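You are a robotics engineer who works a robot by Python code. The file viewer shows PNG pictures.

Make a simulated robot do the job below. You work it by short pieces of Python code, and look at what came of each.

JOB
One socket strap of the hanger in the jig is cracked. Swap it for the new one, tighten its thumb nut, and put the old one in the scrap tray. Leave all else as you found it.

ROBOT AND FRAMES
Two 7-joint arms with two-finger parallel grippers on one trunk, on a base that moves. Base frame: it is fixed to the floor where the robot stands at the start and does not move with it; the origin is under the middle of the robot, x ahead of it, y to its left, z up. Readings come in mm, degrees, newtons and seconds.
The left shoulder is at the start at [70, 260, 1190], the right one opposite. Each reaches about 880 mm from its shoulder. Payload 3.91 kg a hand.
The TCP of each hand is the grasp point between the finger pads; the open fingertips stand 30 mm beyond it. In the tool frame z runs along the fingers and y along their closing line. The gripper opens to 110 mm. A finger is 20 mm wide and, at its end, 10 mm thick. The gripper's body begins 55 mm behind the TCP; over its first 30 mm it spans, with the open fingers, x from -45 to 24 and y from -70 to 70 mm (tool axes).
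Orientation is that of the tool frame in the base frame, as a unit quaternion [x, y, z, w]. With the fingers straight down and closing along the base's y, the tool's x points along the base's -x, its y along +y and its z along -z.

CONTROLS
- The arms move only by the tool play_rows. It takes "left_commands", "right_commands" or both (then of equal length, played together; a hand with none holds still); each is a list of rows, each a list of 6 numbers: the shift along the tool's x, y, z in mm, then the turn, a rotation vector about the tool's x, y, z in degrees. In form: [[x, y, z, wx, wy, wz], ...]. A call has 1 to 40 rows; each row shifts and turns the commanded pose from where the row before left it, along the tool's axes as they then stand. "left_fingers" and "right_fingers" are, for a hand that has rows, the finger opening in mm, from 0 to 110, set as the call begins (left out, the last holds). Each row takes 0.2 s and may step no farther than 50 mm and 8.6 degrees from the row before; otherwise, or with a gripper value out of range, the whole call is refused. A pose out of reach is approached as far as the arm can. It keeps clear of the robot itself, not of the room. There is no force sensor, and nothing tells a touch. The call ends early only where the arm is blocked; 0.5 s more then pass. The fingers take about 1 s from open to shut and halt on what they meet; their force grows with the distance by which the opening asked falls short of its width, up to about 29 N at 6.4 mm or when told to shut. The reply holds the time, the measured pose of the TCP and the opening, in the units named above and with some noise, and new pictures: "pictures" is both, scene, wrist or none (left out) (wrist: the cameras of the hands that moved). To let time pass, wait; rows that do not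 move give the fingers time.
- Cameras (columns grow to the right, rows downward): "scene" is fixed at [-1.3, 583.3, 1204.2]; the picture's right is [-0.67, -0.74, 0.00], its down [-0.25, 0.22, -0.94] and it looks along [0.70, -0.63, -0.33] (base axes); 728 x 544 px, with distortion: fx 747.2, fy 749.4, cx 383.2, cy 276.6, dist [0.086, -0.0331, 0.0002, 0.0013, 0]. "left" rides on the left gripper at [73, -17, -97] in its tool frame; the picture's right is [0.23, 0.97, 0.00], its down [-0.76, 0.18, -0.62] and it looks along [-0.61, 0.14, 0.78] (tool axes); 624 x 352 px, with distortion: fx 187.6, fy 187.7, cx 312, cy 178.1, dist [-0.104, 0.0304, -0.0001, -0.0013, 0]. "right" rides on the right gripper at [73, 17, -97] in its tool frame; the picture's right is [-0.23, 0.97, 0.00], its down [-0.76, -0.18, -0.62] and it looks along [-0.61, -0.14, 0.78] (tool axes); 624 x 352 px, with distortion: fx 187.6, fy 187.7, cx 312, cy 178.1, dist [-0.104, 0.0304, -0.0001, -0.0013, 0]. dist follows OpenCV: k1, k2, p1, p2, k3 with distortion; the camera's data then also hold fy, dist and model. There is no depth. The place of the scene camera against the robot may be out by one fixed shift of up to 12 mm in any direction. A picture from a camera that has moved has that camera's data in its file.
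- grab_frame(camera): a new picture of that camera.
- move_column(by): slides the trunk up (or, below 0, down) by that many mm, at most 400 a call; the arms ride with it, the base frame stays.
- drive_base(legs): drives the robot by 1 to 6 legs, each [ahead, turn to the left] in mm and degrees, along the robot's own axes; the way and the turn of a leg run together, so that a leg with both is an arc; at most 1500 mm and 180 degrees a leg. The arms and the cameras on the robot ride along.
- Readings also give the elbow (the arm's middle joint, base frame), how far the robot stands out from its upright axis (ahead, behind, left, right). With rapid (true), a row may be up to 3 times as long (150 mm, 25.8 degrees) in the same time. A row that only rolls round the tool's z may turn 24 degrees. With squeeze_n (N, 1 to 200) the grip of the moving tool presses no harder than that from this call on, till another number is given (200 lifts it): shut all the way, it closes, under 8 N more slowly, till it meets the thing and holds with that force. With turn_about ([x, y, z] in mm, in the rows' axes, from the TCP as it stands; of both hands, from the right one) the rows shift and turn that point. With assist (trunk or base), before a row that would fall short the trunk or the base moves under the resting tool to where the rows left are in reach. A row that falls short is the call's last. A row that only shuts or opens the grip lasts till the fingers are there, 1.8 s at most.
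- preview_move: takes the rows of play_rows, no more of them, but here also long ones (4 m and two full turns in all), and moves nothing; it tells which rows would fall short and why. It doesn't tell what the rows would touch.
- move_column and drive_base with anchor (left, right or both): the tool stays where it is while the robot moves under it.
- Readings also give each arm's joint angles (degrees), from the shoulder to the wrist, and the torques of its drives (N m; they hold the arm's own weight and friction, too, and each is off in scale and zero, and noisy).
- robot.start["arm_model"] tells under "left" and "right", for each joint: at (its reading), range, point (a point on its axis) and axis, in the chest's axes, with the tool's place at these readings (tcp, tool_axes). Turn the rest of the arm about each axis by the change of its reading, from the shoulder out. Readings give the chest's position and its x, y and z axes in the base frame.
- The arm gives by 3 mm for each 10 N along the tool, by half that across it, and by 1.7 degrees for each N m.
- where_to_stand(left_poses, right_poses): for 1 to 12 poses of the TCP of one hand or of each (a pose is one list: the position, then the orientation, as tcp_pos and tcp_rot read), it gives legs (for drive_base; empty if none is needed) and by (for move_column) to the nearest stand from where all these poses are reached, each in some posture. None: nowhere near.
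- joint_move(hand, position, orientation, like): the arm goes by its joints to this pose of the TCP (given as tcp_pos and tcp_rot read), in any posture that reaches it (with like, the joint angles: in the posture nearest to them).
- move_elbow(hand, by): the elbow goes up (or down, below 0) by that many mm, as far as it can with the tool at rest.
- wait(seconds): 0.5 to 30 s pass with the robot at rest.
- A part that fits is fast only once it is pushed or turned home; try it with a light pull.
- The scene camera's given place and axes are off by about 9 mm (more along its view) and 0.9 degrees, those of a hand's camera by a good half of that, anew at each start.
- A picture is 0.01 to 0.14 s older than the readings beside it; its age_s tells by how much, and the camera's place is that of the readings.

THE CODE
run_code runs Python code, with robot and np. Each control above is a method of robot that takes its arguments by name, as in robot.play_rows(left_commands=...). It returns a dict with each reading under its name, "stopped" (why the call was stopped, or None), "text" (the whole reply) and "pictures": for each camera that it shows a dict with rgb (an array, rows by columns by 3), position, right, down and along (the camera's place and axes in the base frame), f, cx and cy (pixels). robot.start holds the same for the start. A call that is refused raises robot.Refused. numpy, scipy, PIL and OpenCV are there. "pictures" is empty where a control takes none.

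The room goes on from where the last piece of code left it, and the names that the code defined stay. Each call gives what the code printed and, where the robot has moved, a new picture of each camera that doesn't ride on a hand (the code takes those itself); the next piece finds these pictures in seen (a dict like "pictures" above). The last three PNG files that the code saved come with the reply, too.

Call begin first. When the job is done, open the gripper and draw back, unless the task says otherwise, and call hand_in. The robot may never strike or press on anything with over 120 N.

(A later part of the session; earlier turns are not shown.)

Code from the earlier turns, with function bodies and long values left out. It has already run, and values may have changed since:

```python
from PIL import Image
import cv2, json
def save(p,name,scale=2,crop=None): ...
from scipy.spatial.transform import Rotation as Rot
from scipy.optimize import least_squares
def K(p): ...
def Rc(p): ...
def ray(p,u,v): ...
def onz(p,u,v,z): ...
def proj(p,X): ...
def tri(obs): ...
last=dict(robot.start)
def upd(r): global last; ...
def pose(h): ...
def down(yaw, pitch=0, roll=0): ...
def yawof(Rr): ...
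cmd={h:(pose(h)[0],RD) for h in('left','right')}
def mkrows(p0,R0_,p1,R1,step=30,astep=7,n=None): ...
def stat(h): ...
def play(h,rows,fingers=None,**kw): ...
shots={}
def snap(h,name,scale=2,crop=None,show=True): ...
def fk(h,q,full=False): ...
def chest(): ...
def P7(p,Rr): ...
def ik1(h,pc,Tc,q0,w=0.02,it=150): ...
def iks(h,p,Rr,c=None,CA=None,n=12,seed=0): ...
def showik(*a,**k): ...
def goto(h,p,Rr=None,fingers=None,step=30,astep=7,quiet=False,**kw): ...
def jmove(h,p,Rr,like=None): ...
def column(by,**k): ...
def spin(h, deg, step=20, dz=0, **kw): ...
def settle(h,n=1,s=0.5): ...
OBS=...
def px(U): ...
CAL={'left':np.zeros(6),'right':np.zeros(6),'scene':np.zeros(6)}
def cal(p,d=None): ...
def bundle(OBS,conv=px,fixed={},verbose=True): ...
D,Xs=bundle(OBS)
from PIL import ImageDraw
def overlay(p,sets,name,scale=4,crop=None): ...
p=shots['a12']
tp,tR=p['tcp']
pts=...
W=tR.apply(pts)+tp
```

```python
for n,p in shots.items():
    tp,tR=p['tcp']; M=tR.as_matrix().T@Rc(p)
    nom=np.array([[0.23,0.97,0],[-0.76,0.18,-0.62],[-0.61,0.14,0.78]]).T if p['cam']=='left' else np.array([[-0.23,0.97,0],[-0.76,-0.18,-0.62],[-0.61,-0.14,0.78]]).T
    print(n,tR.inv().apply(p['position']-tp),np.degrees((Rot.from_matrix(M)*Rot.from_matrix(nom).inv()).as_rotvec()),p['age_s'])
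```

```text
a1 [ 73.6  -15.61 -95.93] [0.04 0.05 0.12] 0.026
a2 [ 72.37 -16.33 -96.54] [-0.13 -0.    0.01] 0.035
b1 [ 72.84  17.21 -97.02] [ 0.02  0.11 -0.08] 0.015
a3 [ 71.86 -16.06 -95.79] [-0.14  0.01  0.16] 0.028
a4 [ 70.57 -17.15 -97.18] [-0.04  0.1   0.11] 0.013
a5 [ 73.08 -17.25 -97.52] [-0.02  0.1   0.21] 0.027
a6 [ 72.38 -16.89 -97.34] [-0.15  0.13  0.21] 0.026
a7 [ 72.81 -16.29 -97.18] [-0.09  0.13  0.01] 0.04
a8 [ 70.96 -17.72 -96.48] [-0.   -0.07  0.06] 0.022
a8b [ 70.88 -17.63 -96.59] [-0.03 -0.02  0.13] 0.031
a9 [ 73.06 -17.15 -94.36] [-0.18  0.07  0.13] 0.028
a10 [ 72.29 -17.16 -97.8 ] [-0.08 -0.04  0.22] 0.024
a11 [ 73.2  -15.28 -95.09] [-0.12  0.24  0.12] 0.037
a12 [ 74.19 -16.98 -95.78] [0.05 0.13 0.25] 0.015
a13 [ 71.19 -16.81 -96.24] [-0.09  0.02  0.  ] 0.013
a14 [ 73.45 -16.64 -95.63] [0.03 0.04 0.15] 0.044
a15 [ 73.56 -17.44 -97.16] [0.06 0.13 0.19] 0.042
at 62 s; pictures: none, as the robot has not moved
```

```python
CM={'a4':([520,230,1030],down(0)),'a5':([570,130,1000],down(-15)),'a6':([580,120,950],down(-20)),'a7':([560,100,950],down(-70)),'a8b':([530,110,950],down(-130)),'a9':([520,130,950],down(-190)),'a10':([530,150,950],down(-250)),'a11':([560,150,950],down(-310)),'a12':([545,135,965],down(50,-25)),'a13':([575,175,965],down(50,20)),'a14':([560,150,970],down(110,0,20)),'a15':([520,150,970],down(110,0,-20))}
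def mount(h):
    ps=[p for p in shots.values() if p['cam']==h]
    M=Rot.from_matrix([p['tcp'][1].as_matrix().T@Rc(p) for p in ps]).mean()
    return np.array([73,-17 if h=='left' else 17,-97.]),M
MT={h:mount(h) for h in('left','right')}
def withtcp(p,tp,tR):
    q=dict(p); t,M=MT[p['cam']]; q['position']=tp+tR.apply(t); q['right'],q['down'],q['along']=(tR*M).as_matrix().T; return q
def pictcp(p):
    t,M=MT[p['cam']]; tR=Rot.from_matrix(Rc(p))*M.inv(); return p['position']-tR.apply(t),tR
orig={n:shots[n] for n in CM}
O2={n:{s:U for s,U in o.items() if s in CM} for n,o in OBS.items()}
for n in CM:
    print(n,'read-cmd',orig[n]['tcp'][0]-CM[n][0],'pic-cmd',pictcp(orig[n])[0]-CM[n][0],np.degrees((orig[n]['tcp'][1]*CM[n][1].inv()).as_rotvec()),np.degrees((pictcp(orig[n])[1]*CM[n][1].inv()).as_rotvec()))
for mode,w in(('cmd',(1,0,0)),('read',(0,1,0)),('pic',(0,0,1)),('read+pic',(0,.5,.5)),('all',(.34,.33,.33))):
    for n in CM:
        P=[(np.array(CM[n][0],float),CM[n][1]),orig[n]['tcp'],pictcp(orig[n])]
        shots[n]=withtcp(orig[n],sum(a*b[0] for a,b in zip(w,P)),Rot.concatenate([b[1] for b in P]).mean(weights=w))
    print(mode); D,Xs=bundle(O2,verbose=False)
    r=[proj(cal(shots[s],D['left']),Xs[n])[0]-px(U) for n in O2 for s,U in O2[n].items()]
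    print('  rms',np.sqrt(np.mean(np.square(r))).round(3),D['left'],Xs['nutR'],Xs['nutL'])
shots.update(orig)
```

```text
a4 read-cmd [0.7 0.7 0.2] pic-cmd [3.06 0.55 0.33] [ 0.11 -0.11 -0.11] [ 0.1  -0.08 -0.1 ]
a5 read-cmd [ 1.9 -1.2 -1.2] pic-cmd [ 1.68 -1.55 -0.73] [-0.24 -0.08  0.05] [-0.26 -0.04 -0.02]
a6 read-cmd [ 1.4  0.2 -1.2] pic-cmd [ 1.95  0.18 -0.92] [-0.21  0.15  0.42] [-0.09  0.18  0.33]
a7 read-cmd [ 1.3 -1.6 -0.2] pic-cmd [ 2.18 -1.33 -0.1 ] [-0.12  0.23 -0.21] [-0.05  0.22 -0.09]
a8b read-cmd [ 2.5 -0.4  0.5] pic-cmd [ 0.54 -1.7   0.19] [ 0.15 -0.06  0.05] [0.1  0.01 0.05]
a9 read-cmd [0.6 0.  1.5] pic-cmd [ 0.65 -0.05 -1.11] [ 0.23 -0.02 -0.1 ] [ 0.11 -0.   -0.1 ]
a10 read-cmd [ 0.3 -0.3 -1.7] pic-cmd [ 0.22  0.63 -0.77] [ 0.    0.   -0.05] [ 0.09  0.05 -0.14]
a11 read-cmd [ 2.2 -0.6  0.5] pic-cmd [ 0.46  0.22 -1.61] [0.1  0.05 0.05] [0.02 0.21 0.07]
a12 read-cmd [0.4 1.7 1.8] pic-cmd [0.27 1.05 0.05] [-0.12 -0.15 -0.01] [-0.2  -0.15 -0.16]
a13 read-cmd [ 0.9 -0.8  0.6] pic-cmd [ 1.57  0.61 -0.67] [ 0.1  -0.16 -0.19] [ 0.18 -0.13 -0.08]
a14 read-cmd [0.5 0.6 1.8] pic-cmd [0.93 0.31 0.45] [-0.16 -0.21 -0.1 ] [-0.11 -0.28 -0.12]
a15 read-cmd [0.6 0.2 1.4] pic-cmd [ 1.46 -0.18  1.2 ] [-0.08  0.25 -0.06] [-0.12  0.12 -0.1 ]
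cmd
  rms 0.489 [-0.65 -4.47 -9.87 -1.11 -0.13  0.11] [532.32 129.89 894.32] [494.97 292.4  895.14]
read
  rms 0.719 [ -1.4   -3.13 -11.98  -0.92   0.08   0.07] [533.1  129.77 896.11] [494.91 293.9  897.4 ]
pic
  rms 0.529 [ -0.81  -3.84 -10.19  -0.76  -0.27   0.42] [533.3  129.73 894.23] [497.37 293.22 894.16]
read+pic
  rms 0.475 [ -1.01  -3.43 -11.06  -0.84  -0.12   0.25] [533.21 129.72 895.33] [496.22 293.5  895.95]
all
  rms 0.411 [ -0.84  -3.86 -10.68  -0.95  -0.13   0.19] [532.92 129.75 894.95] [495.78 293.14 895.65]
at 62 s; pictures: none, as the robot has not moved
```

```python
OFF={'left':np.array([1.1,-0.1,0.1]),'right':np.zeros(3)}
def fuse(p,cp,cR):
    h=p['cam'];P=[(np.array(cp,float),cR),(p['tcp'][0]-OFF[h],p['tcp'][1]),(pictcp(p)[0]-OFF[h],pictcp(p)[1])];w=(.5,.25,.25)
    q=withtcp(p,sum(a*b[0] for a,b in zip(w,P)),Rot.concatenate([b[1] for b in P]).mean(weights=w)); q['raw']=p; q['cmd']=(np.array(cp,float),cR); return q
for n in CM: shots[n]=fuse(orig[n],*CM[n])
def snap(h,name,scale=2,crop=None,show=True):
    p=robot.grab_frame(camera=h)['pictures'][h]; p['cam']=h
    if h!='scene':
        p['tcp']=pose(h); p['gap']=last[h+'_finger_gap']; p=fuse(p,*cmd[h])
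    shots[name]=p
    if show: save(p,name+'.png',scale,crop)
    return p
def avgscene(name,n=8):
    ps=[robot.grab_frame(camera='scene')['pictures']['scene'] for i in range(n)]
    p=ps[0];p['cam']='scene';p['rgb']=np.mean([q['rgb'] for q in ps],0).round().astype(np.uint8);shots[name]=p;return p
s0=avgscene('s0')
save(s0,'s1.png',8,(310,275,410,365))
save(s0,'s2.png',6,(90,365,300,440))
def ortho(p,cx,cy,z,w,hh,yaw=0,res=0.15):
    # view from above; picture up = heading yaw
    a=np.radians(yaw);e1=np.array([np.sin(a),-np.cos(a),0]);e2=-np.array([np.cos(a),np.sin(a),0])
    U,V=np.meshgrid((np.arange(int(w/res))+.5)*res-w/2,(np.arange(int(hh/res))+.5)*res-hh/2)
    X=np.array([cx,cy,z])+U[...,None]*e1+V[...,None]*e2
    q=cal(p); c_=(X-q['position'])@Rc(q); x=c_[...,0]/c_[...,2];y=c_[...,1]/c_[...,2];r2=x*x+y*y;k1,k2,p1,p2,k3=q['dist']
    f_=1+k1*r2+k2*r2**2;u=q['f']*(x*f_+2*p1*x*y+p2*(r2+2*x*x))+q['cx'];v=q['fy']*(y*f_+p1*(r2+2*y*y)+2*p2*x*y)+q['cy']
    return cv2.remap(p['rgb'],u.astype(np.float32),v.astype(np.float32),cv2.INTER_CUBIC)
def grid(im,res=0.15,step=10,col=(0,255,0)):
    im=im.copy();H,W=im.shape[:2]
    for k in range(-30,31):
        for j in range(-30,31):
            x=int(round(W/2+k*step/res-.5));y=int(round(H/2+j*step/res-.5))
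            if 0<=x<W and 0<=y<H: cv2.circle(im,(x,y),2 if k==0 or j==0 else 1,(255,0,0) if k==0 and j==0 else col,-1)
    return im
D,Xs=bundle(O2);CAL['left']=D['left']
ims=[grid(ortho(shots[n],532.3,129.8,894.6,40,40,0,0.15)) for n in('a4','a5','a6','a7','a8b','a9','a10','a11','a12','a13','a14','a15')]
Image.fromarray(np.vstack([np.hstack(ims[:4]),np.hstack(ims[4:8]),np.hstack(ims[8:])])).save('o.png')
```

```text
rms px 0.40528169932336106
left [ -0.78  -4.03 -10.49  -0.99  -0.13   0.16] +- [0.27 0.38 0.36 0.09 0.08 0.07]
nutR [532.23 129.82 894.74] err [0.4 1.2 0.7 0.6 0.7 0.  0.6 0.4 0.4 0.7]
jigNR [515.56  21.06 865.96] err [0.4 0.9 0.5 0.2 0.6 0.4 0.3]
jigFR [696.58  61.2  865.36] err [0.2 0.2 0.9 0.3]
labNR [641.74 178.77 868.39] err [0.4 0.5 1.  0.6 0.4 0.3 1.2 0.4]
labFR [656.62 182.03 869.97] err [0.6 0.4 0.7 0.2 0.4 0.  0.6 0.4]
labNL [616.27 295.21 867.86] err [0.3 0.7 0.5 0.  0.3]
labFL [631.74 298.69 868.42] err [0.1 0.7 0.3 0.1 0.3]
slotR [513.89 145.35 878.23] err [0.4 0.9 1.3 0.3 1.  0.3 0.1 1.  0.3 0. ]
jigNL [433.79 384.55 865.57] err [0.8 0.7 0.9 0.3]
nutL [495.02 293.02 895.47] err [0.2 0.4 0.5]
{'a4': [-0.1, 0.0], 'a6': [-0.6, 0.1], 'a7': [0.1, -0.6], 'a8b': [0.2, 0.1], 'a9': [0.3, -0.6], 'a10': [-0.2, 0.2], 'a11': [0.5, -0.3], 'a12': [0.1, 0.3], 'a14': [0.0, 0.1], 'a15': [-0.1, 0.1]}
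at 62 s; pictures: s1.png, s2.png, o.png
```

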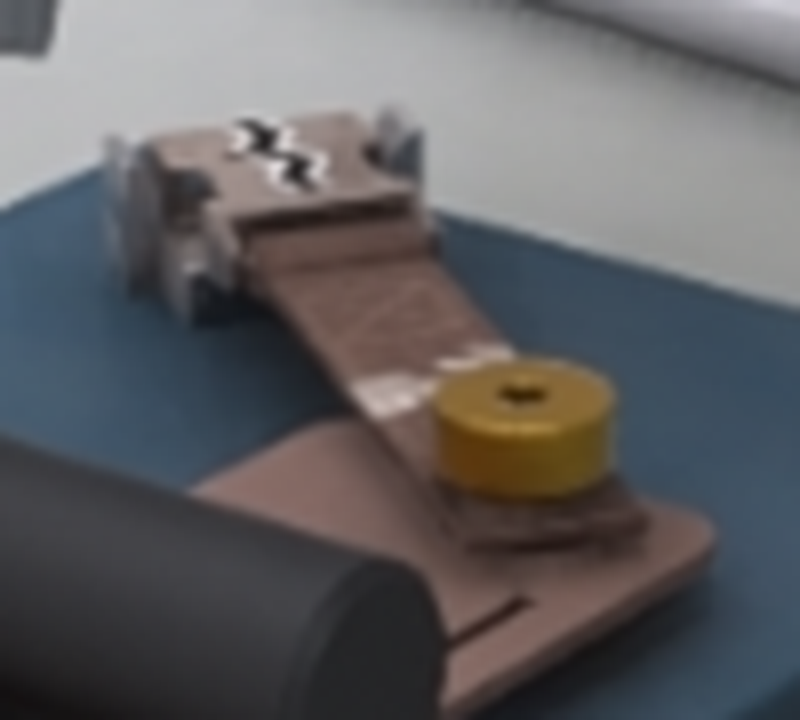

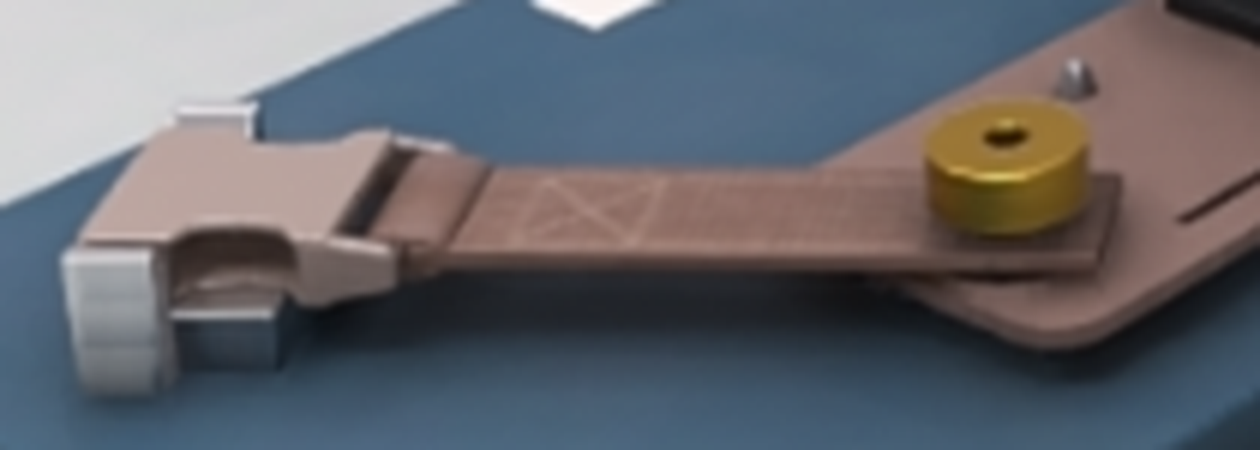

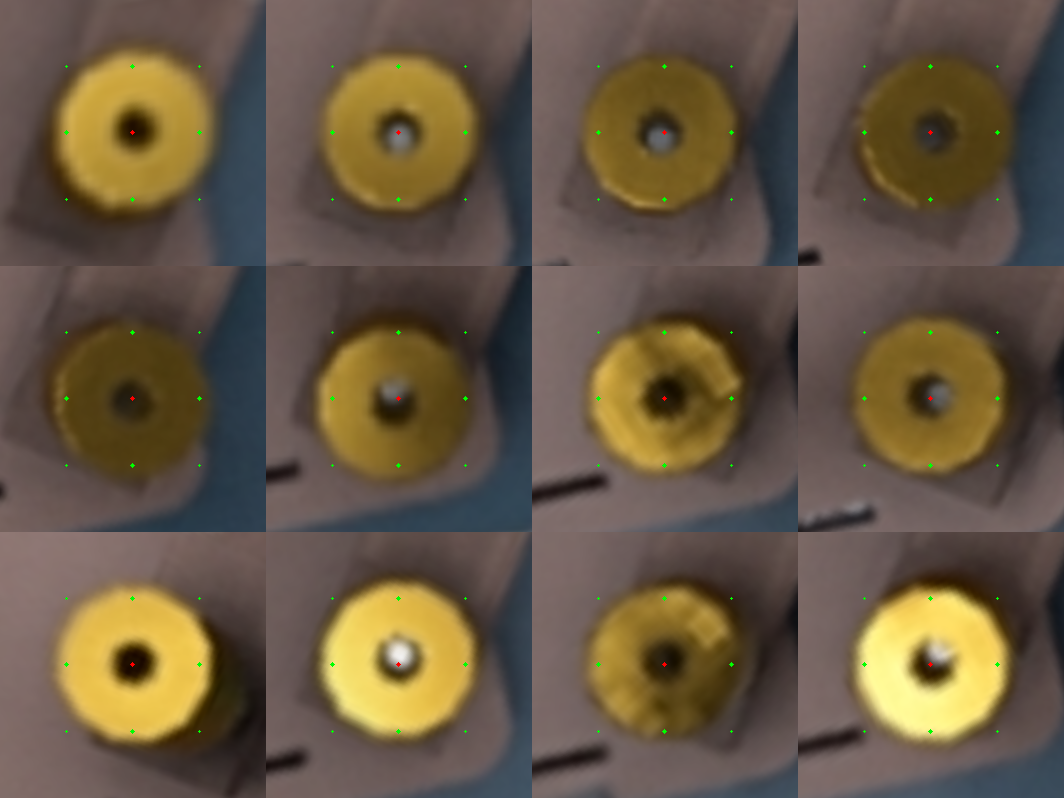

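```python
def sweep(names,x,y,zs,w=16,hh=16,yaw=0):
    sc=[]
    for z in zs:
        v=[]
        for n in names:
            g=ortho(shots[n],x,y,z,w,hh,yaw,0.4).astype(np.float32).mean(2); g=g-cv2.GaussianBlur(g,(0,0),6); g=(g-g.mean())/(g.std()+1e-6); v.append(g.ravel())
        C=np.corrcoef(v); sc.append((C.sum()-len(v))/(len(v)*(len(v)-1)))
    i=int(np.argmax(sc)); return round(float(zs[i]),1),round(float(sc[i]),2)
vs=['a4','a6','a7','a8b','a9','a10','a11','a12','a14','a15']
e=np.array([np.cos(np.radians(-22)),np.sin(np.radians(-22))])
zs=np.arange(870,900,0.5)
for s_ in(30,55): print(s_,sweep(vs,*(np.array([532.2,129.8])+s_*e),zs,20,20,-22))
print('buckle',sweep(['a6','a7','a8b','a11','a12','a14'],*(np.array([532.2,129.8])+108*e),zs,16,16,-22))
cc=np.array([532.2,129.8])+55*e
ims=[grid(ortho(shots[n],cc[0],cc[1],884.5,64,160,-22,0.2),0.2) for n in('a6','a8b','a11','a14')]
Image.fromarray(np.hstack(ims)).save('o.png')
cc=np.array([532.2,129.8])+105*e
ims=[grid(ortho(shots[n],cc[0],cc[1],890,64,70,-22,0.15),0.15) for n in('a6','a7','a8b','a11','a12','a14')]
Image.fromarray(np.vstack([np.hstack(ims[:3]),np.hstack(ims[3:])])).save('o2.png')
```

```text
30 (883.5, 0.76)
55 (883.5, 0.65)
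buckle (888.0, 0.71)
at 62 s; pictures: o.png, o2.png
```

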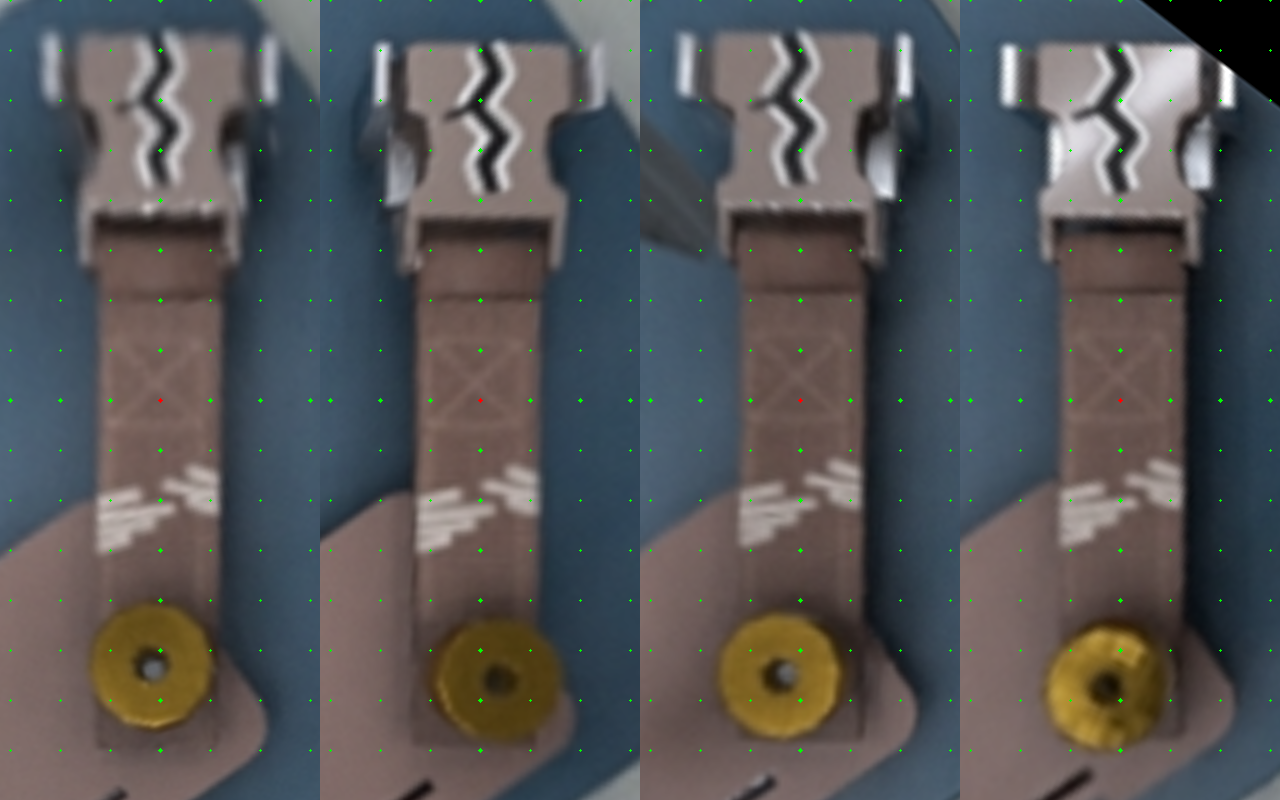

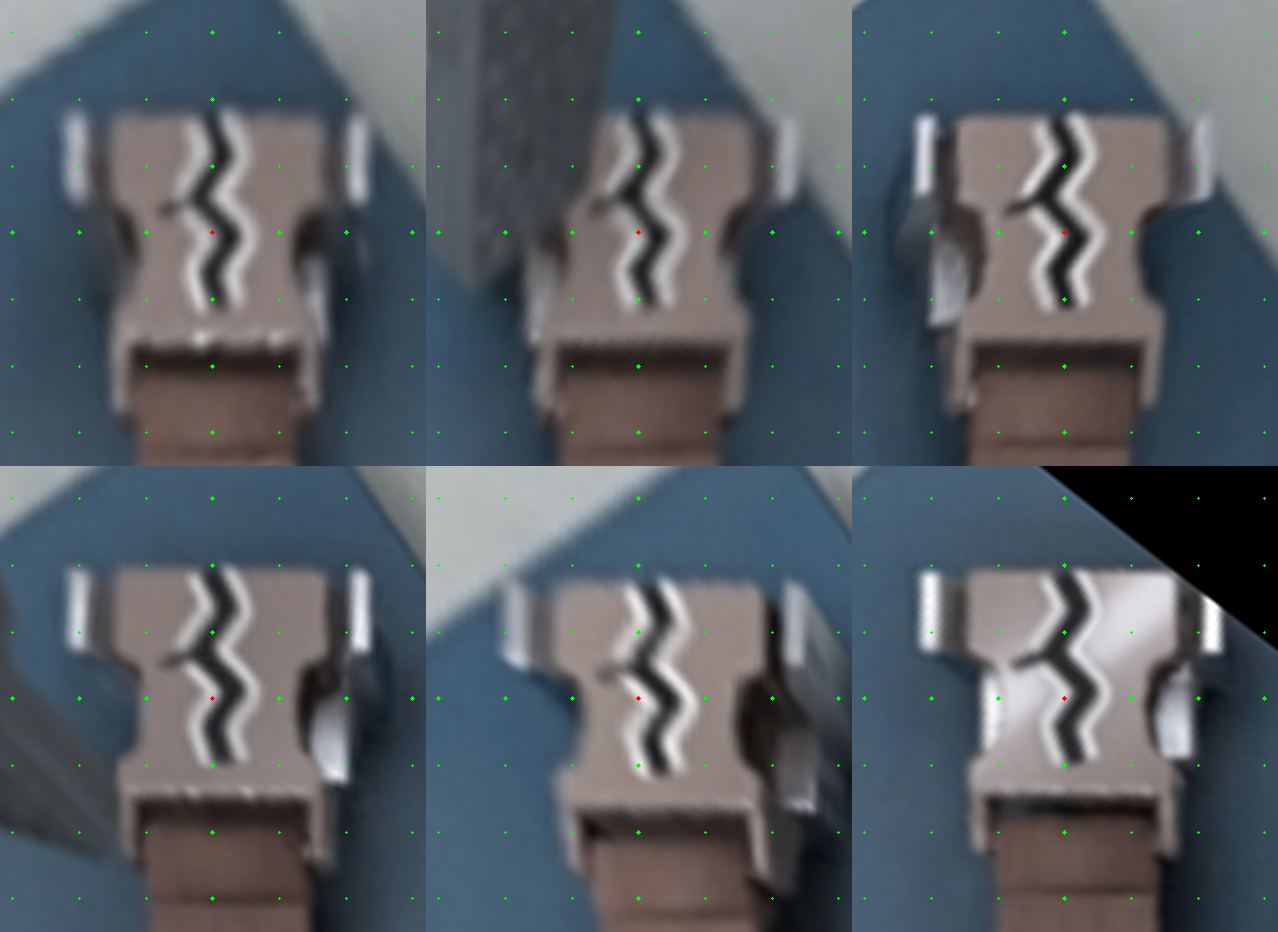

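```python
NUT=np.array([532.2,129.8,894.7])
goto('left',[NUT[0],NUT[1],975],down(140),fingers=46)
spin('left',-100); stat('left')
goto('left',[NUT[0],NUT[1],935],down(40),step=15); settle('left')
p=snap('left','c1',4,(230,90,400,230))
Image.fromarray(grid(ortho(p,*NUT,70,70,40,0.1),0.1)).save('o.png')
s=avgscene('s_c1',4);save(s,'s1.png',6,(310,255,430,365))
```

```text
left t 63.3 p [534.  130.1 974.7] yaw 140.0 zax [ 0. -0. -1.] gap 46.1 q [113.9, -0.7, -109.0, 94.5, -68.8, 22.4, -48.1]
left t 64.7 p [532.  128.5 975.8] yaw 39.8 zax [-0.  0. -1.] gap 46.1 q [121.7, -4.0, -121.5, 97.0, -53.0, 27.5, -142.6]
left t 65.7 p [534.3 130.2 935.2] yaw 40.2 zax [-0.    0.01 -1.  ] gap 46.1 q [117.3, -4.9, -123.4, 96.5, -51.9, 23.2, -142.2]
at 66 s; pictures: scene, c1.png, o.png, s1.png
```

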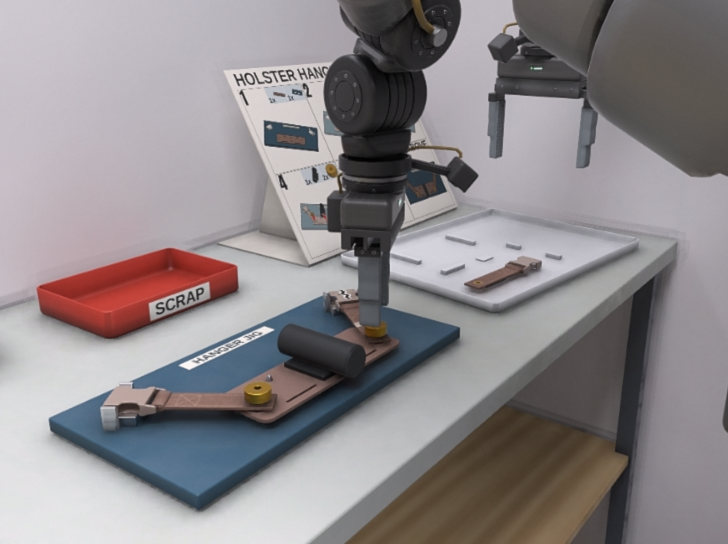

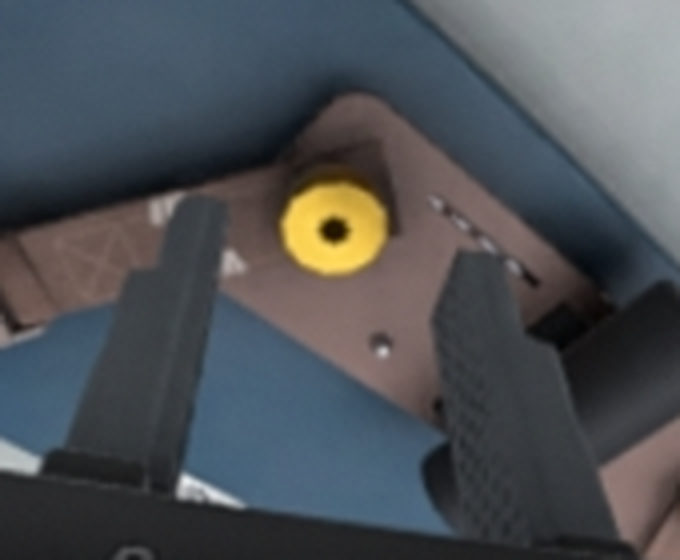

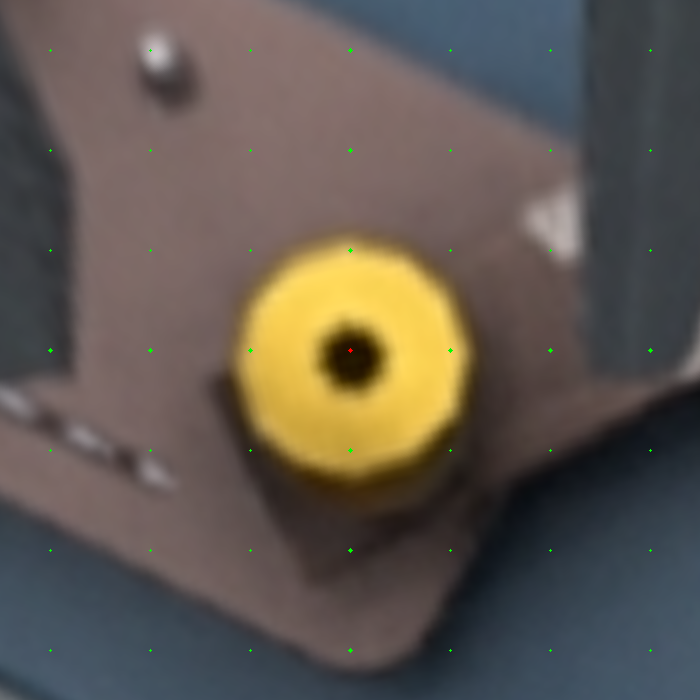

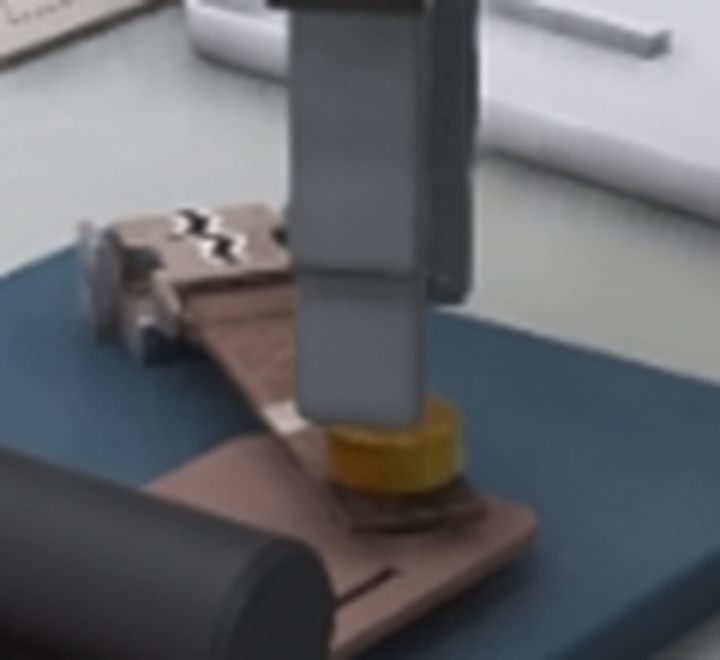

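```python
spin('left',100)
goto('left',[NUT[0],NUT[1],921],down(140),step=7); settle('left')
p=snap('left','c2',4,(230,90,400,230))
Image.fromarray(grid(ortho(p,*NUT,70,70,140,0.1),0.1)).save('o.png')
s=avgscene('s_c2',6);save(s,'s1.png',10,(330,285,420,365))
```

```text
left t 68.5 p [532.1 129.3 920.4] yaw 139.7 zax [-0. -0. -1.] gap 46.1 q [107.5, -1.2, -111.0, 94.3, -67.3, 15.9, -48.3]
at 69 s; pictures: scene, c2.png, o.png, s1.png
```

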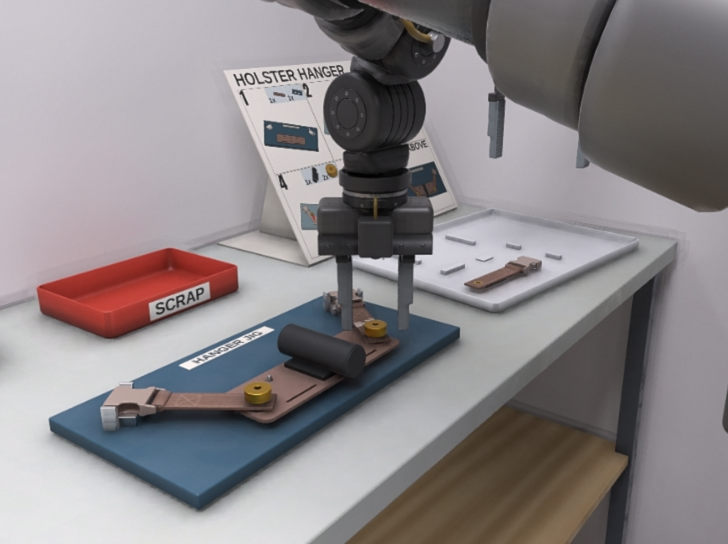

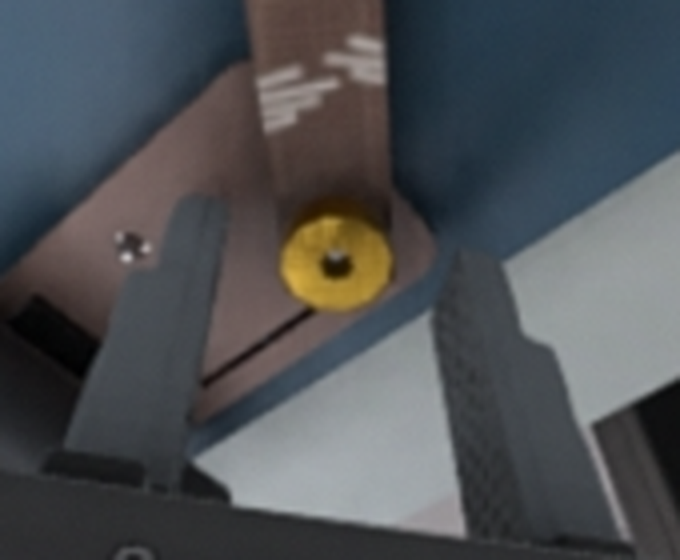

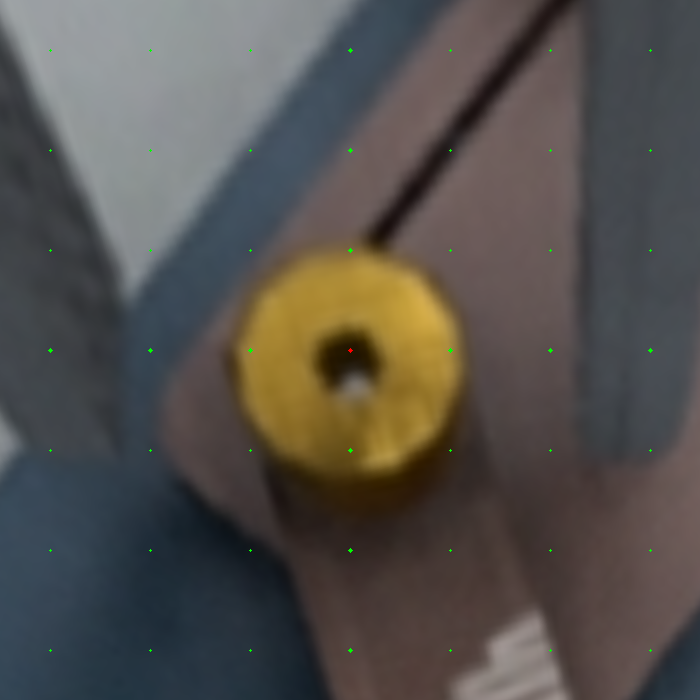

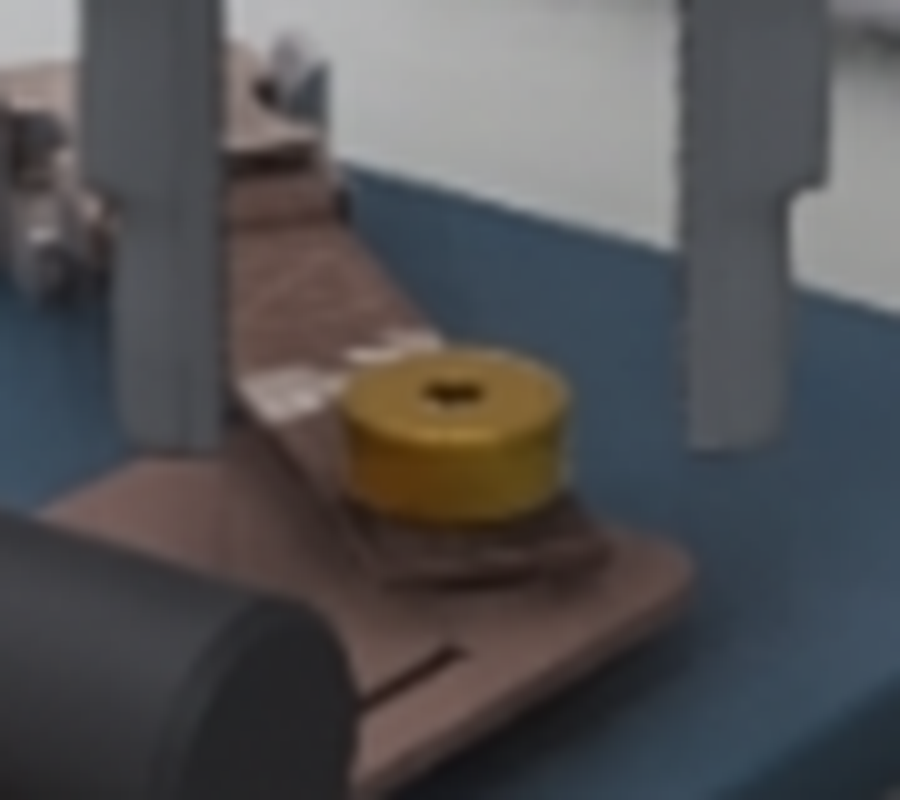

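```python
NUT[2]=893.5
def tq(h): return np.array(last[h+'_joint torques'])
def grip(h,w,**kw):
    r=play(h,[[0,0,0,0,0,0]],fingers=w,**kw); return last[h+'_finger_gap']
spin('left',-115)
goto('left',[NUT[0],NUT[1],915.5],down(25),step=3); settle('left')
print('free',tq('left'))
print('gap',grip('left',0)); settle('left'); stat('left'); print(tq('left'))
snap('left','c3',show=False)
for i in range(6):
    spin('left',7.5,dz=0.02); print(round(yawof(cmd['left'][1]),1),round(yawof(pose('left')[1]),1),last['left_finger_gap'],tq('left'))
p=snap('left','c4',show=False)
def toolview(p,z=22,w=60,res=0.1):
    cp,cR=p['cmd']; X=cp+cR.apply([0,0,z]); return grid(ortho(p,*X,w,w,yawof(cR),res),res)
Image.fromarray(np.hstack([toolview(shots['c3']),toolview(p)])).save('o.png')
s=avgscene('s_c4',4);save(s,'s1.png',8,(310,275,420,365))
```

```text
left t 71.5 p [533.7 130.2 915.5] yaw 25.0 zax [-0.  0. -1.] gap 46.1 q [116.7, -6.4, -127.2, 96.7, -47.5, 22.0, -155.9]
free [21.15  3.01  3.7  -4.09  0.1   0.09 -0.01]
gap 22.6
left t 73.5 p [533.9 130.1 915.6] yaw 25.0 zax [-0.  0. -1.] gap 22.6 q [116.7, -6.4, -127.2, 96.6, -47.5, 22.0, -155.9]
[20.54  2.7   3.76 -4.33  0.23 -0.01 -0.01]
32.5 32.4 21.5 [20.43  2.67  3.18 -4.14 -0.37  0.24 -0.02]
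40.0 39.7 21.5 [20.21  3.42  3.89 -4.4  -0.18 -0.11  0.07]
47.5 47.2 21.4 [20.14  2.89  3.88 -3.62 -0.06  0.17  0.1 ]
55.0 54.8 21.4 [20.66  2.04  4.34 -4.49 -0.02  0.03  0.14]
62.5 62.3 21.4 [20.5   2.17  4.17 -3.5  -0.23  0.13  0.08]
70.0 69.6 21.4 [21.1   1.86  4.22 -4.26 -0.09 -0.05  0.08]
at 77 s; pictures: scene, o.png, s1.png
```

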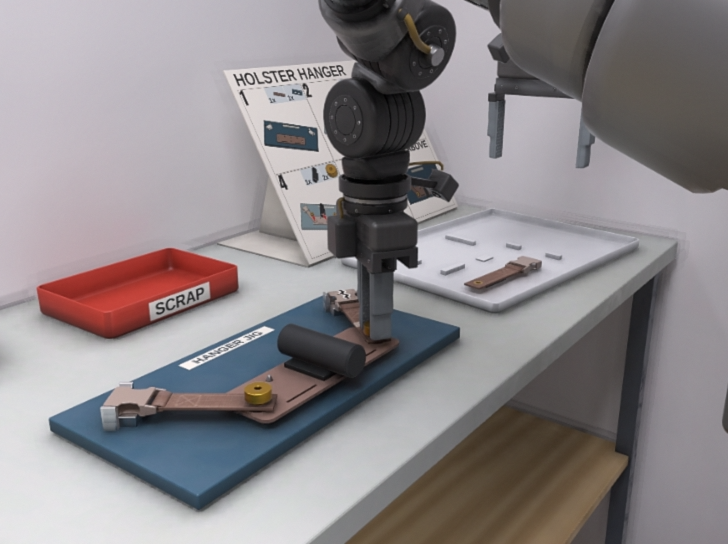

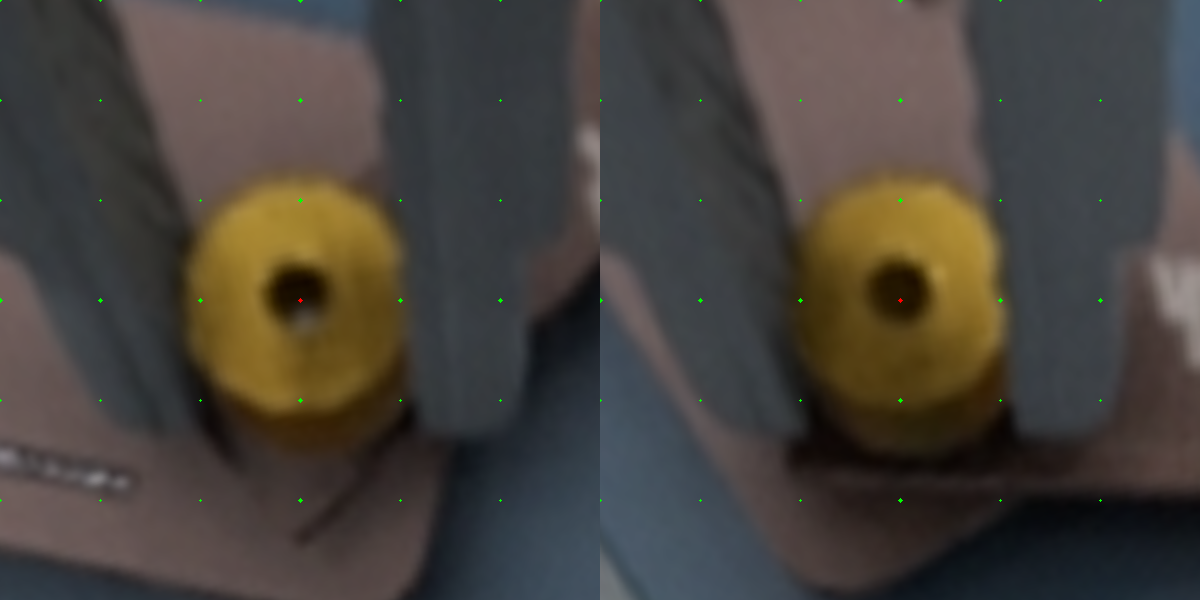

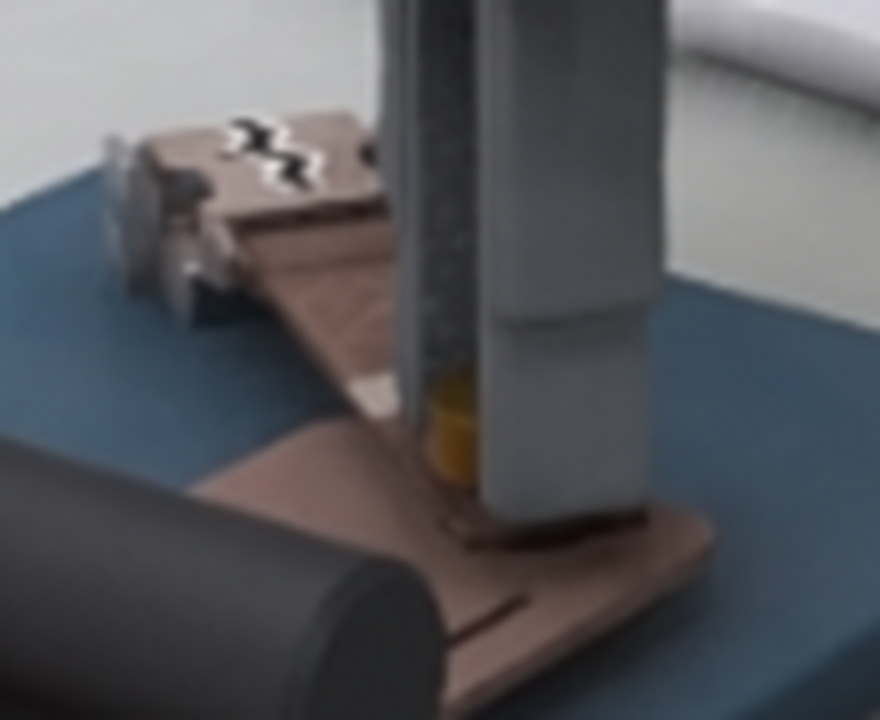

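```python
def side(name,n=5,crop=(340,295,410,360),scale=8):
    s=avgscene(name,n); im=Image.fromarray(s['rgb']).crop(crop); return np.array(im.resize((im.width*scale,im.height*scale),Image.BICUBIC))
ims=[]
spin('left',70,step=12,dz=0.2); stat('left');print(tq('left')); ims.append(side('s_c5')); snap('left','c5',show=False)
spin('left',90,step=12,dz=0.3); stat('left');print(tq('left'))
spin('left',90,step=12,dz=0.3); stat('left');print(tq('left')); ims.append(side('s_c6')); snap('left','c6',show=False)
Image.fromarray(np.hstack(ims)).save('s1.png')
Image.fromarray(np.hstack([toolview(shots['c5']),toolview(shots['c6'])])).save('o.png')
print(cmd['left'][0])
```

```text
left t 79.0 p [534.2 130.1 915.8] yaw 140.1 zax [ 0. -0. -1.] gap 21.4 q [107.0, -1.5, -111.7, 93.9, -66.6, 15.5, -48.1]
[21.09  1.62  5.34 -3.36  0.11 -0.07  0.03]
left t 81.0 p [534.  129.6 915. ] yaw -129.9 zax [ 0.01 -0.   -1.  ] gap 21.4 q [106.0, -1.1, -110.1, 93.9, -68.4, 14.4, 41.5]
[21.65  0.88  5.14 -3.09 -0.2   0.23 -0.08]
left t 82.9 p [533.6 129.6 915.2] yaw -40.0 zax [ 0.  0. -1.] gap 21.4 q [105.3, -0.9, -108.5, 93.6, -70.4, 13.9, 131.0]
[19.89  0.75  4.59 -3.21 -0.18  0.    0.03]
[532.2  129.8  916.42]
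at 83 s; pictures: scene, s1.png, o.png
```

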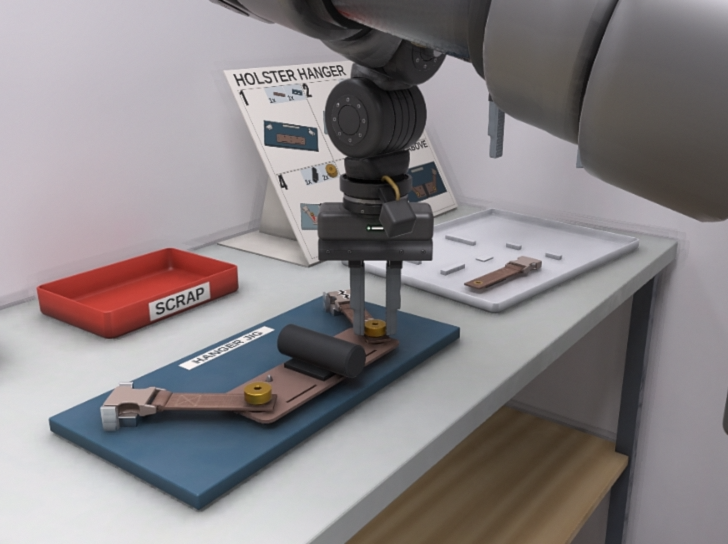

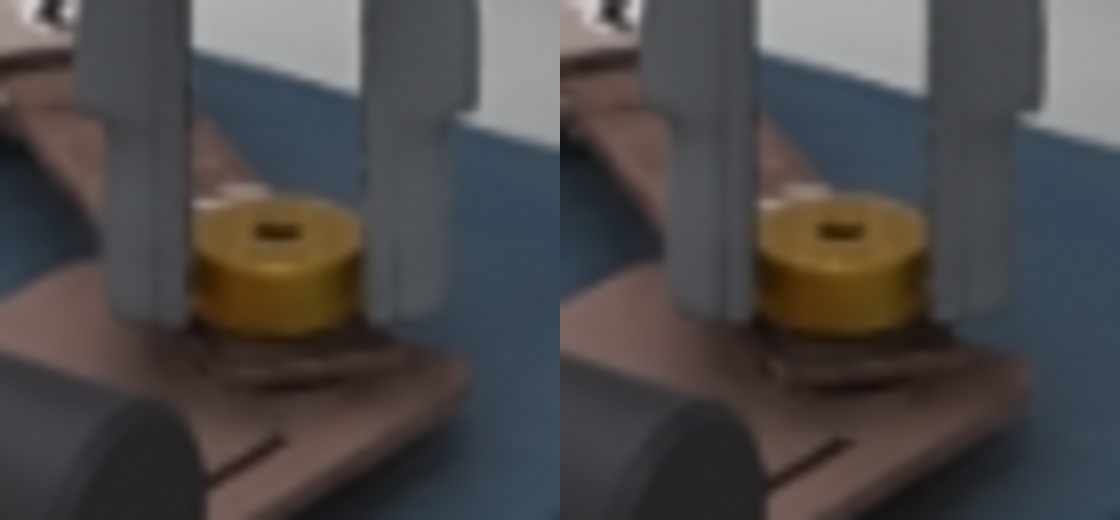

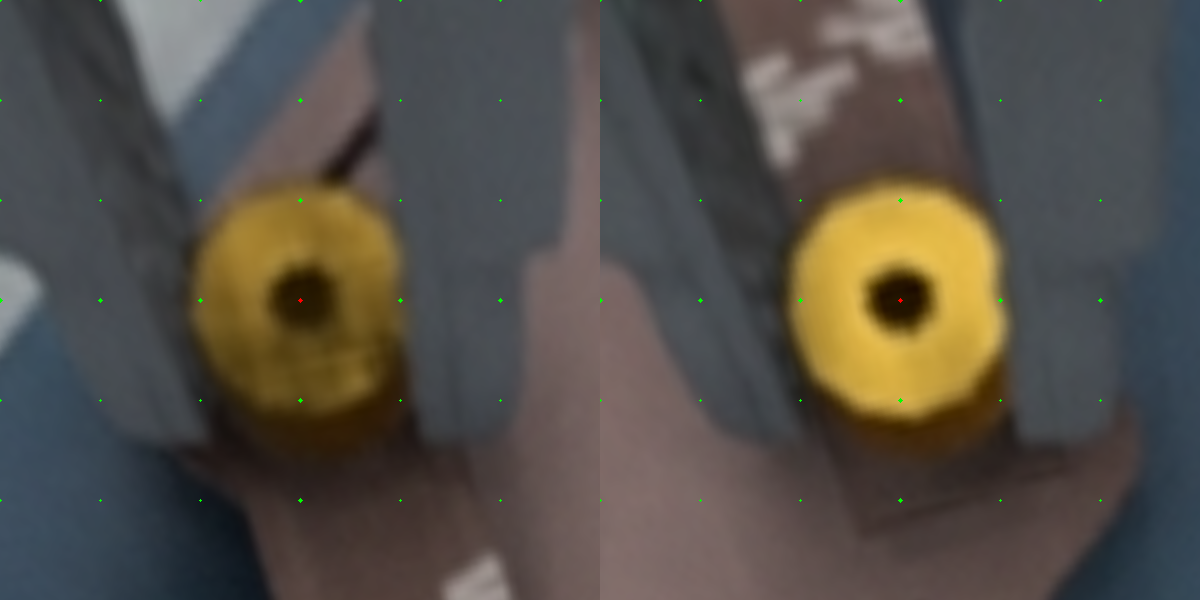

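```python
def tmatch(ref,cur,box,srch=6,up=8):
    x0,y0,x1,y1=box
    A=cv2.resize(ref['rgb'][y0:y1,x0:x1].astype(np.float32),None,fx=up,fy=up,interpolation=cv2.INTER_CUBIC)
    B=cv2.resize(cur['rgb'][y0-srch:y1+srch,x0-srch:x1+srch].astype(np.float32),None,fx=up,fy=up,interpolation=cv2.INTER_CUBIC)
    A=A[up:-up,up:-up]
    m=cv2.matchTemplate(B,A,cv2.TM_CCOEFF_NORMED); _,mx,_,(i,j)=cv2.minMaxLoc(m)
    return np.array([i/up-srch-1,j/up-srch-1,mx]).round(2)
BOX={'nut':(367,319,383,331),'slot':(364,346,381,357),'nutL':(243,380,272,404),'pinL':(263,372,276,384),'jigNR':(449,320,465,340),'buckle':(336,287,356,301)}
def shifts(s,keys=('nut','slot','nutL','jigNR','buckle')):
    return {k:tmatch(s0,s,BOX[k],srch=10 if k=='nut' else 4).tolist() for k in keys}
for n in('s_c2','s_c5','s_c6'): print(n,shifts(shots[n]))
spin('left',20,step=10,dz=0.05); stat('left')
turned=315
print(grip('left',44)); spin('left',-20); settle('left')
print(shifts(avgscene('s_c7',6)))
snap('left','c7',show=False)
Image.fromarray(np.hstack([toolview(shots['c6']),toolview(shots['c7'])])).save('o.png')
```

```text
s_c2 {'nut': [0.0, -0.12, 0.99], 'slot': [0.0, 0.0, 1.0], 'nutL': [0.0, 0.0, 1.0], 'jigNR': [0.0, 0.0, 1.0], 'buckle': [-3.12, 3.88, 0.31]}
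s_c5 {'nut': [-0.62, -0.25, 0.95], 'slot': [-0.12, -0.25, 0.98], 'nutL': [0.5, 0.38, 0.99], 'jigNR': [0.0, 0.0, 1.0], 'buckle': [-0.88, 0.0, 0.79]}
s_c6 {'nut': [-0.25, -0.38, 0.94], 'slot': [-0.12, 0.12, 0.99], 'nutL': [0.0, 0.38, 0.99], 'jigNR': [0.0, 0.0, 1.0], 'buckle': [-0.62, 0.12, 0.81]}
left t 83.7 p [533.7 129.6 915.2] yaw -19.9 zax [ 0.  0. -1.] gap 21.4 q [104.0, -0.6, -106.6, 93.0, -72.7, 12.9, 150.2]
44.3
{'nut': [-0.25, -0.62, 0.95], 'slot': [0.0, 0.12, 0.99], 'nutL': [0.0, 0.38, 0.99], 'jigNR': [0.0, 0.0, 1.0], 'buckle': [-2.75, 4.62, 0.28]}
at 86 s; pictures: scene, o.png
```

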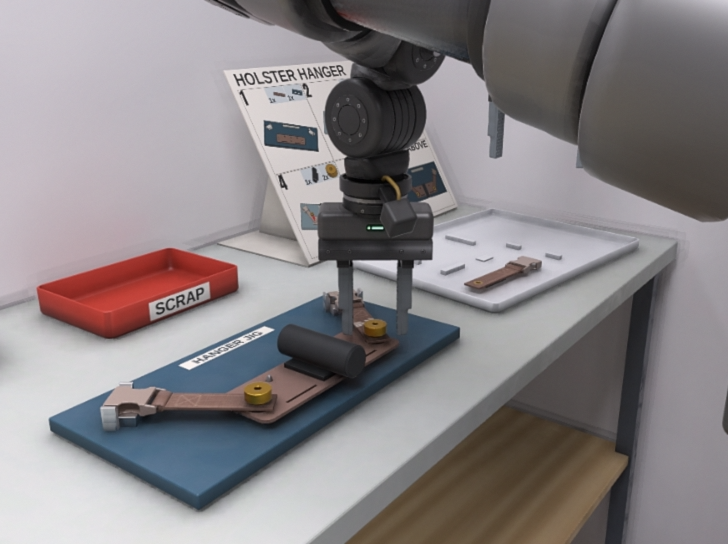

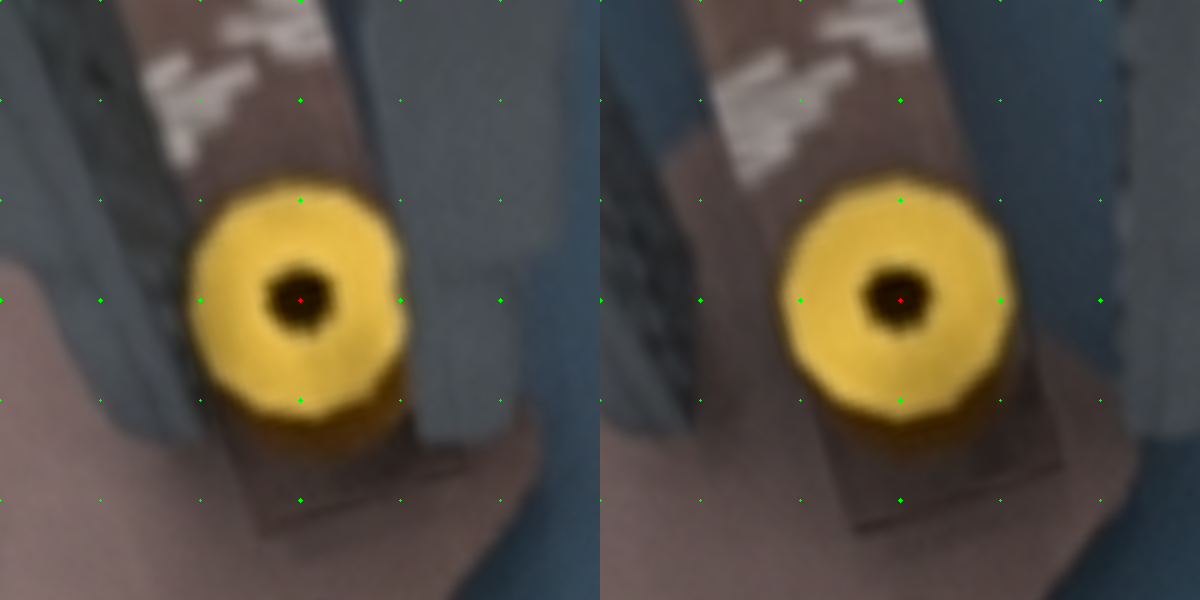

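```python
def unscrew_stroke(tag):
    global turned
    y=yawof(cmd['left'][1])%360
    spin('left',40-y,step=20)
    goto('left',[NUT[0],NUT[1],915.5+turned/360],down(40),quiet=True)
    g=grip('left',0)
    spin('left',280,step=14,dz=280/360); turned+=280
    a=shifts(avgscene(tag+'a',3),('nut','slot','nutL')); t1=tq('left')
    p=cmd['left'][0].copy()
    goto('left',p+[0,0,2],quiet=True); settle('left')
    b=shifts(avgscene(tag+'b',3),('nut','slot','nutL'))
    print(tag,'turned',turned,'gap',g,last['left_finger_gap'],'\n  before',a,t1,'\n  lifted',b,tq('left'))
    rel=(b['nut'][1]-b['slot'][1])-(a['nut'][1]-a['slot'][1])
    free=rel<-0.9
    if not free:
        goto('left',p,quiet=True); spin('left',20,step=10,dz=20/360); turned+=20; grip('left',44)
    return free
free=unscrew_stroke('u2')
if not free: free=unscrew_stroke('u3')
print(free); stat('left')
def crop(s,crop=(340,295,410,360),scale=8):
    im=Image.fromarray(s['rgb']).crop(crop); return np.array(im.resize((im.width*scale,im.height*scale),Image.BICUBIC))
k='u3' if 'u3a' in shots else 'u2'
Image.fromarray(np.hstack([crop(shots[k+'a']),crop(shots[k+'b'])])).save('s1.png')
```

```text
dev [ 2.   -0.7  -3.55]
u2 turned 595 gap 22.7 22.4 
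  before {'nut': [-0.62, -1.25, 0.95], 'slot': [-0.5, 0.0, 0.98], 'nutL': [0.0, 0.38, 0.99]} [21.86  1.3   4.32 -2.53 -0.8   0.15  0.04] 
  lifted {'nut': [-0.38, -1.38, 0.95], 'slot': [-0.38, -0.12, 0.99], 'nutL': [-0.25, 0.38, 0.99]} [22.3   1.88  4.98 -3.   -0.49  0.09 -0.01]
dev [ 2.7   0.2  -1.35]
dev [ 2.2  -0.9  -2.09]
u3 turned 895 gap 22.6 22.6 
  before {'nut': [0.12, -1.5, 0.92], 'slot': [-0.12, 0.38, 0.98], 'nutL': [-0.5, 0.25, 0.99]} [20.05  1.16  4.23 -2.18 -0.15  0.09  0.07] 
  lifted {'nut': [0.12, -1.5, 0.91], 'slot': [-0.12, 0.38, 0.98], 'nutL': [-0.5, 0.25, 0.99]} [21.19  0.72  5.2  -3.16  0.15  0.04 -0.09]
False
left t 109.4 p [533.9 129.  916.2] yaw -20.0 zax [ 0. -0. -1.] gap 43.7 q [103.8, -0.6, -106.5, 93.0, -72.7, 12.8, 150.1]
at 109 s; pictures: scene, s1.png
```

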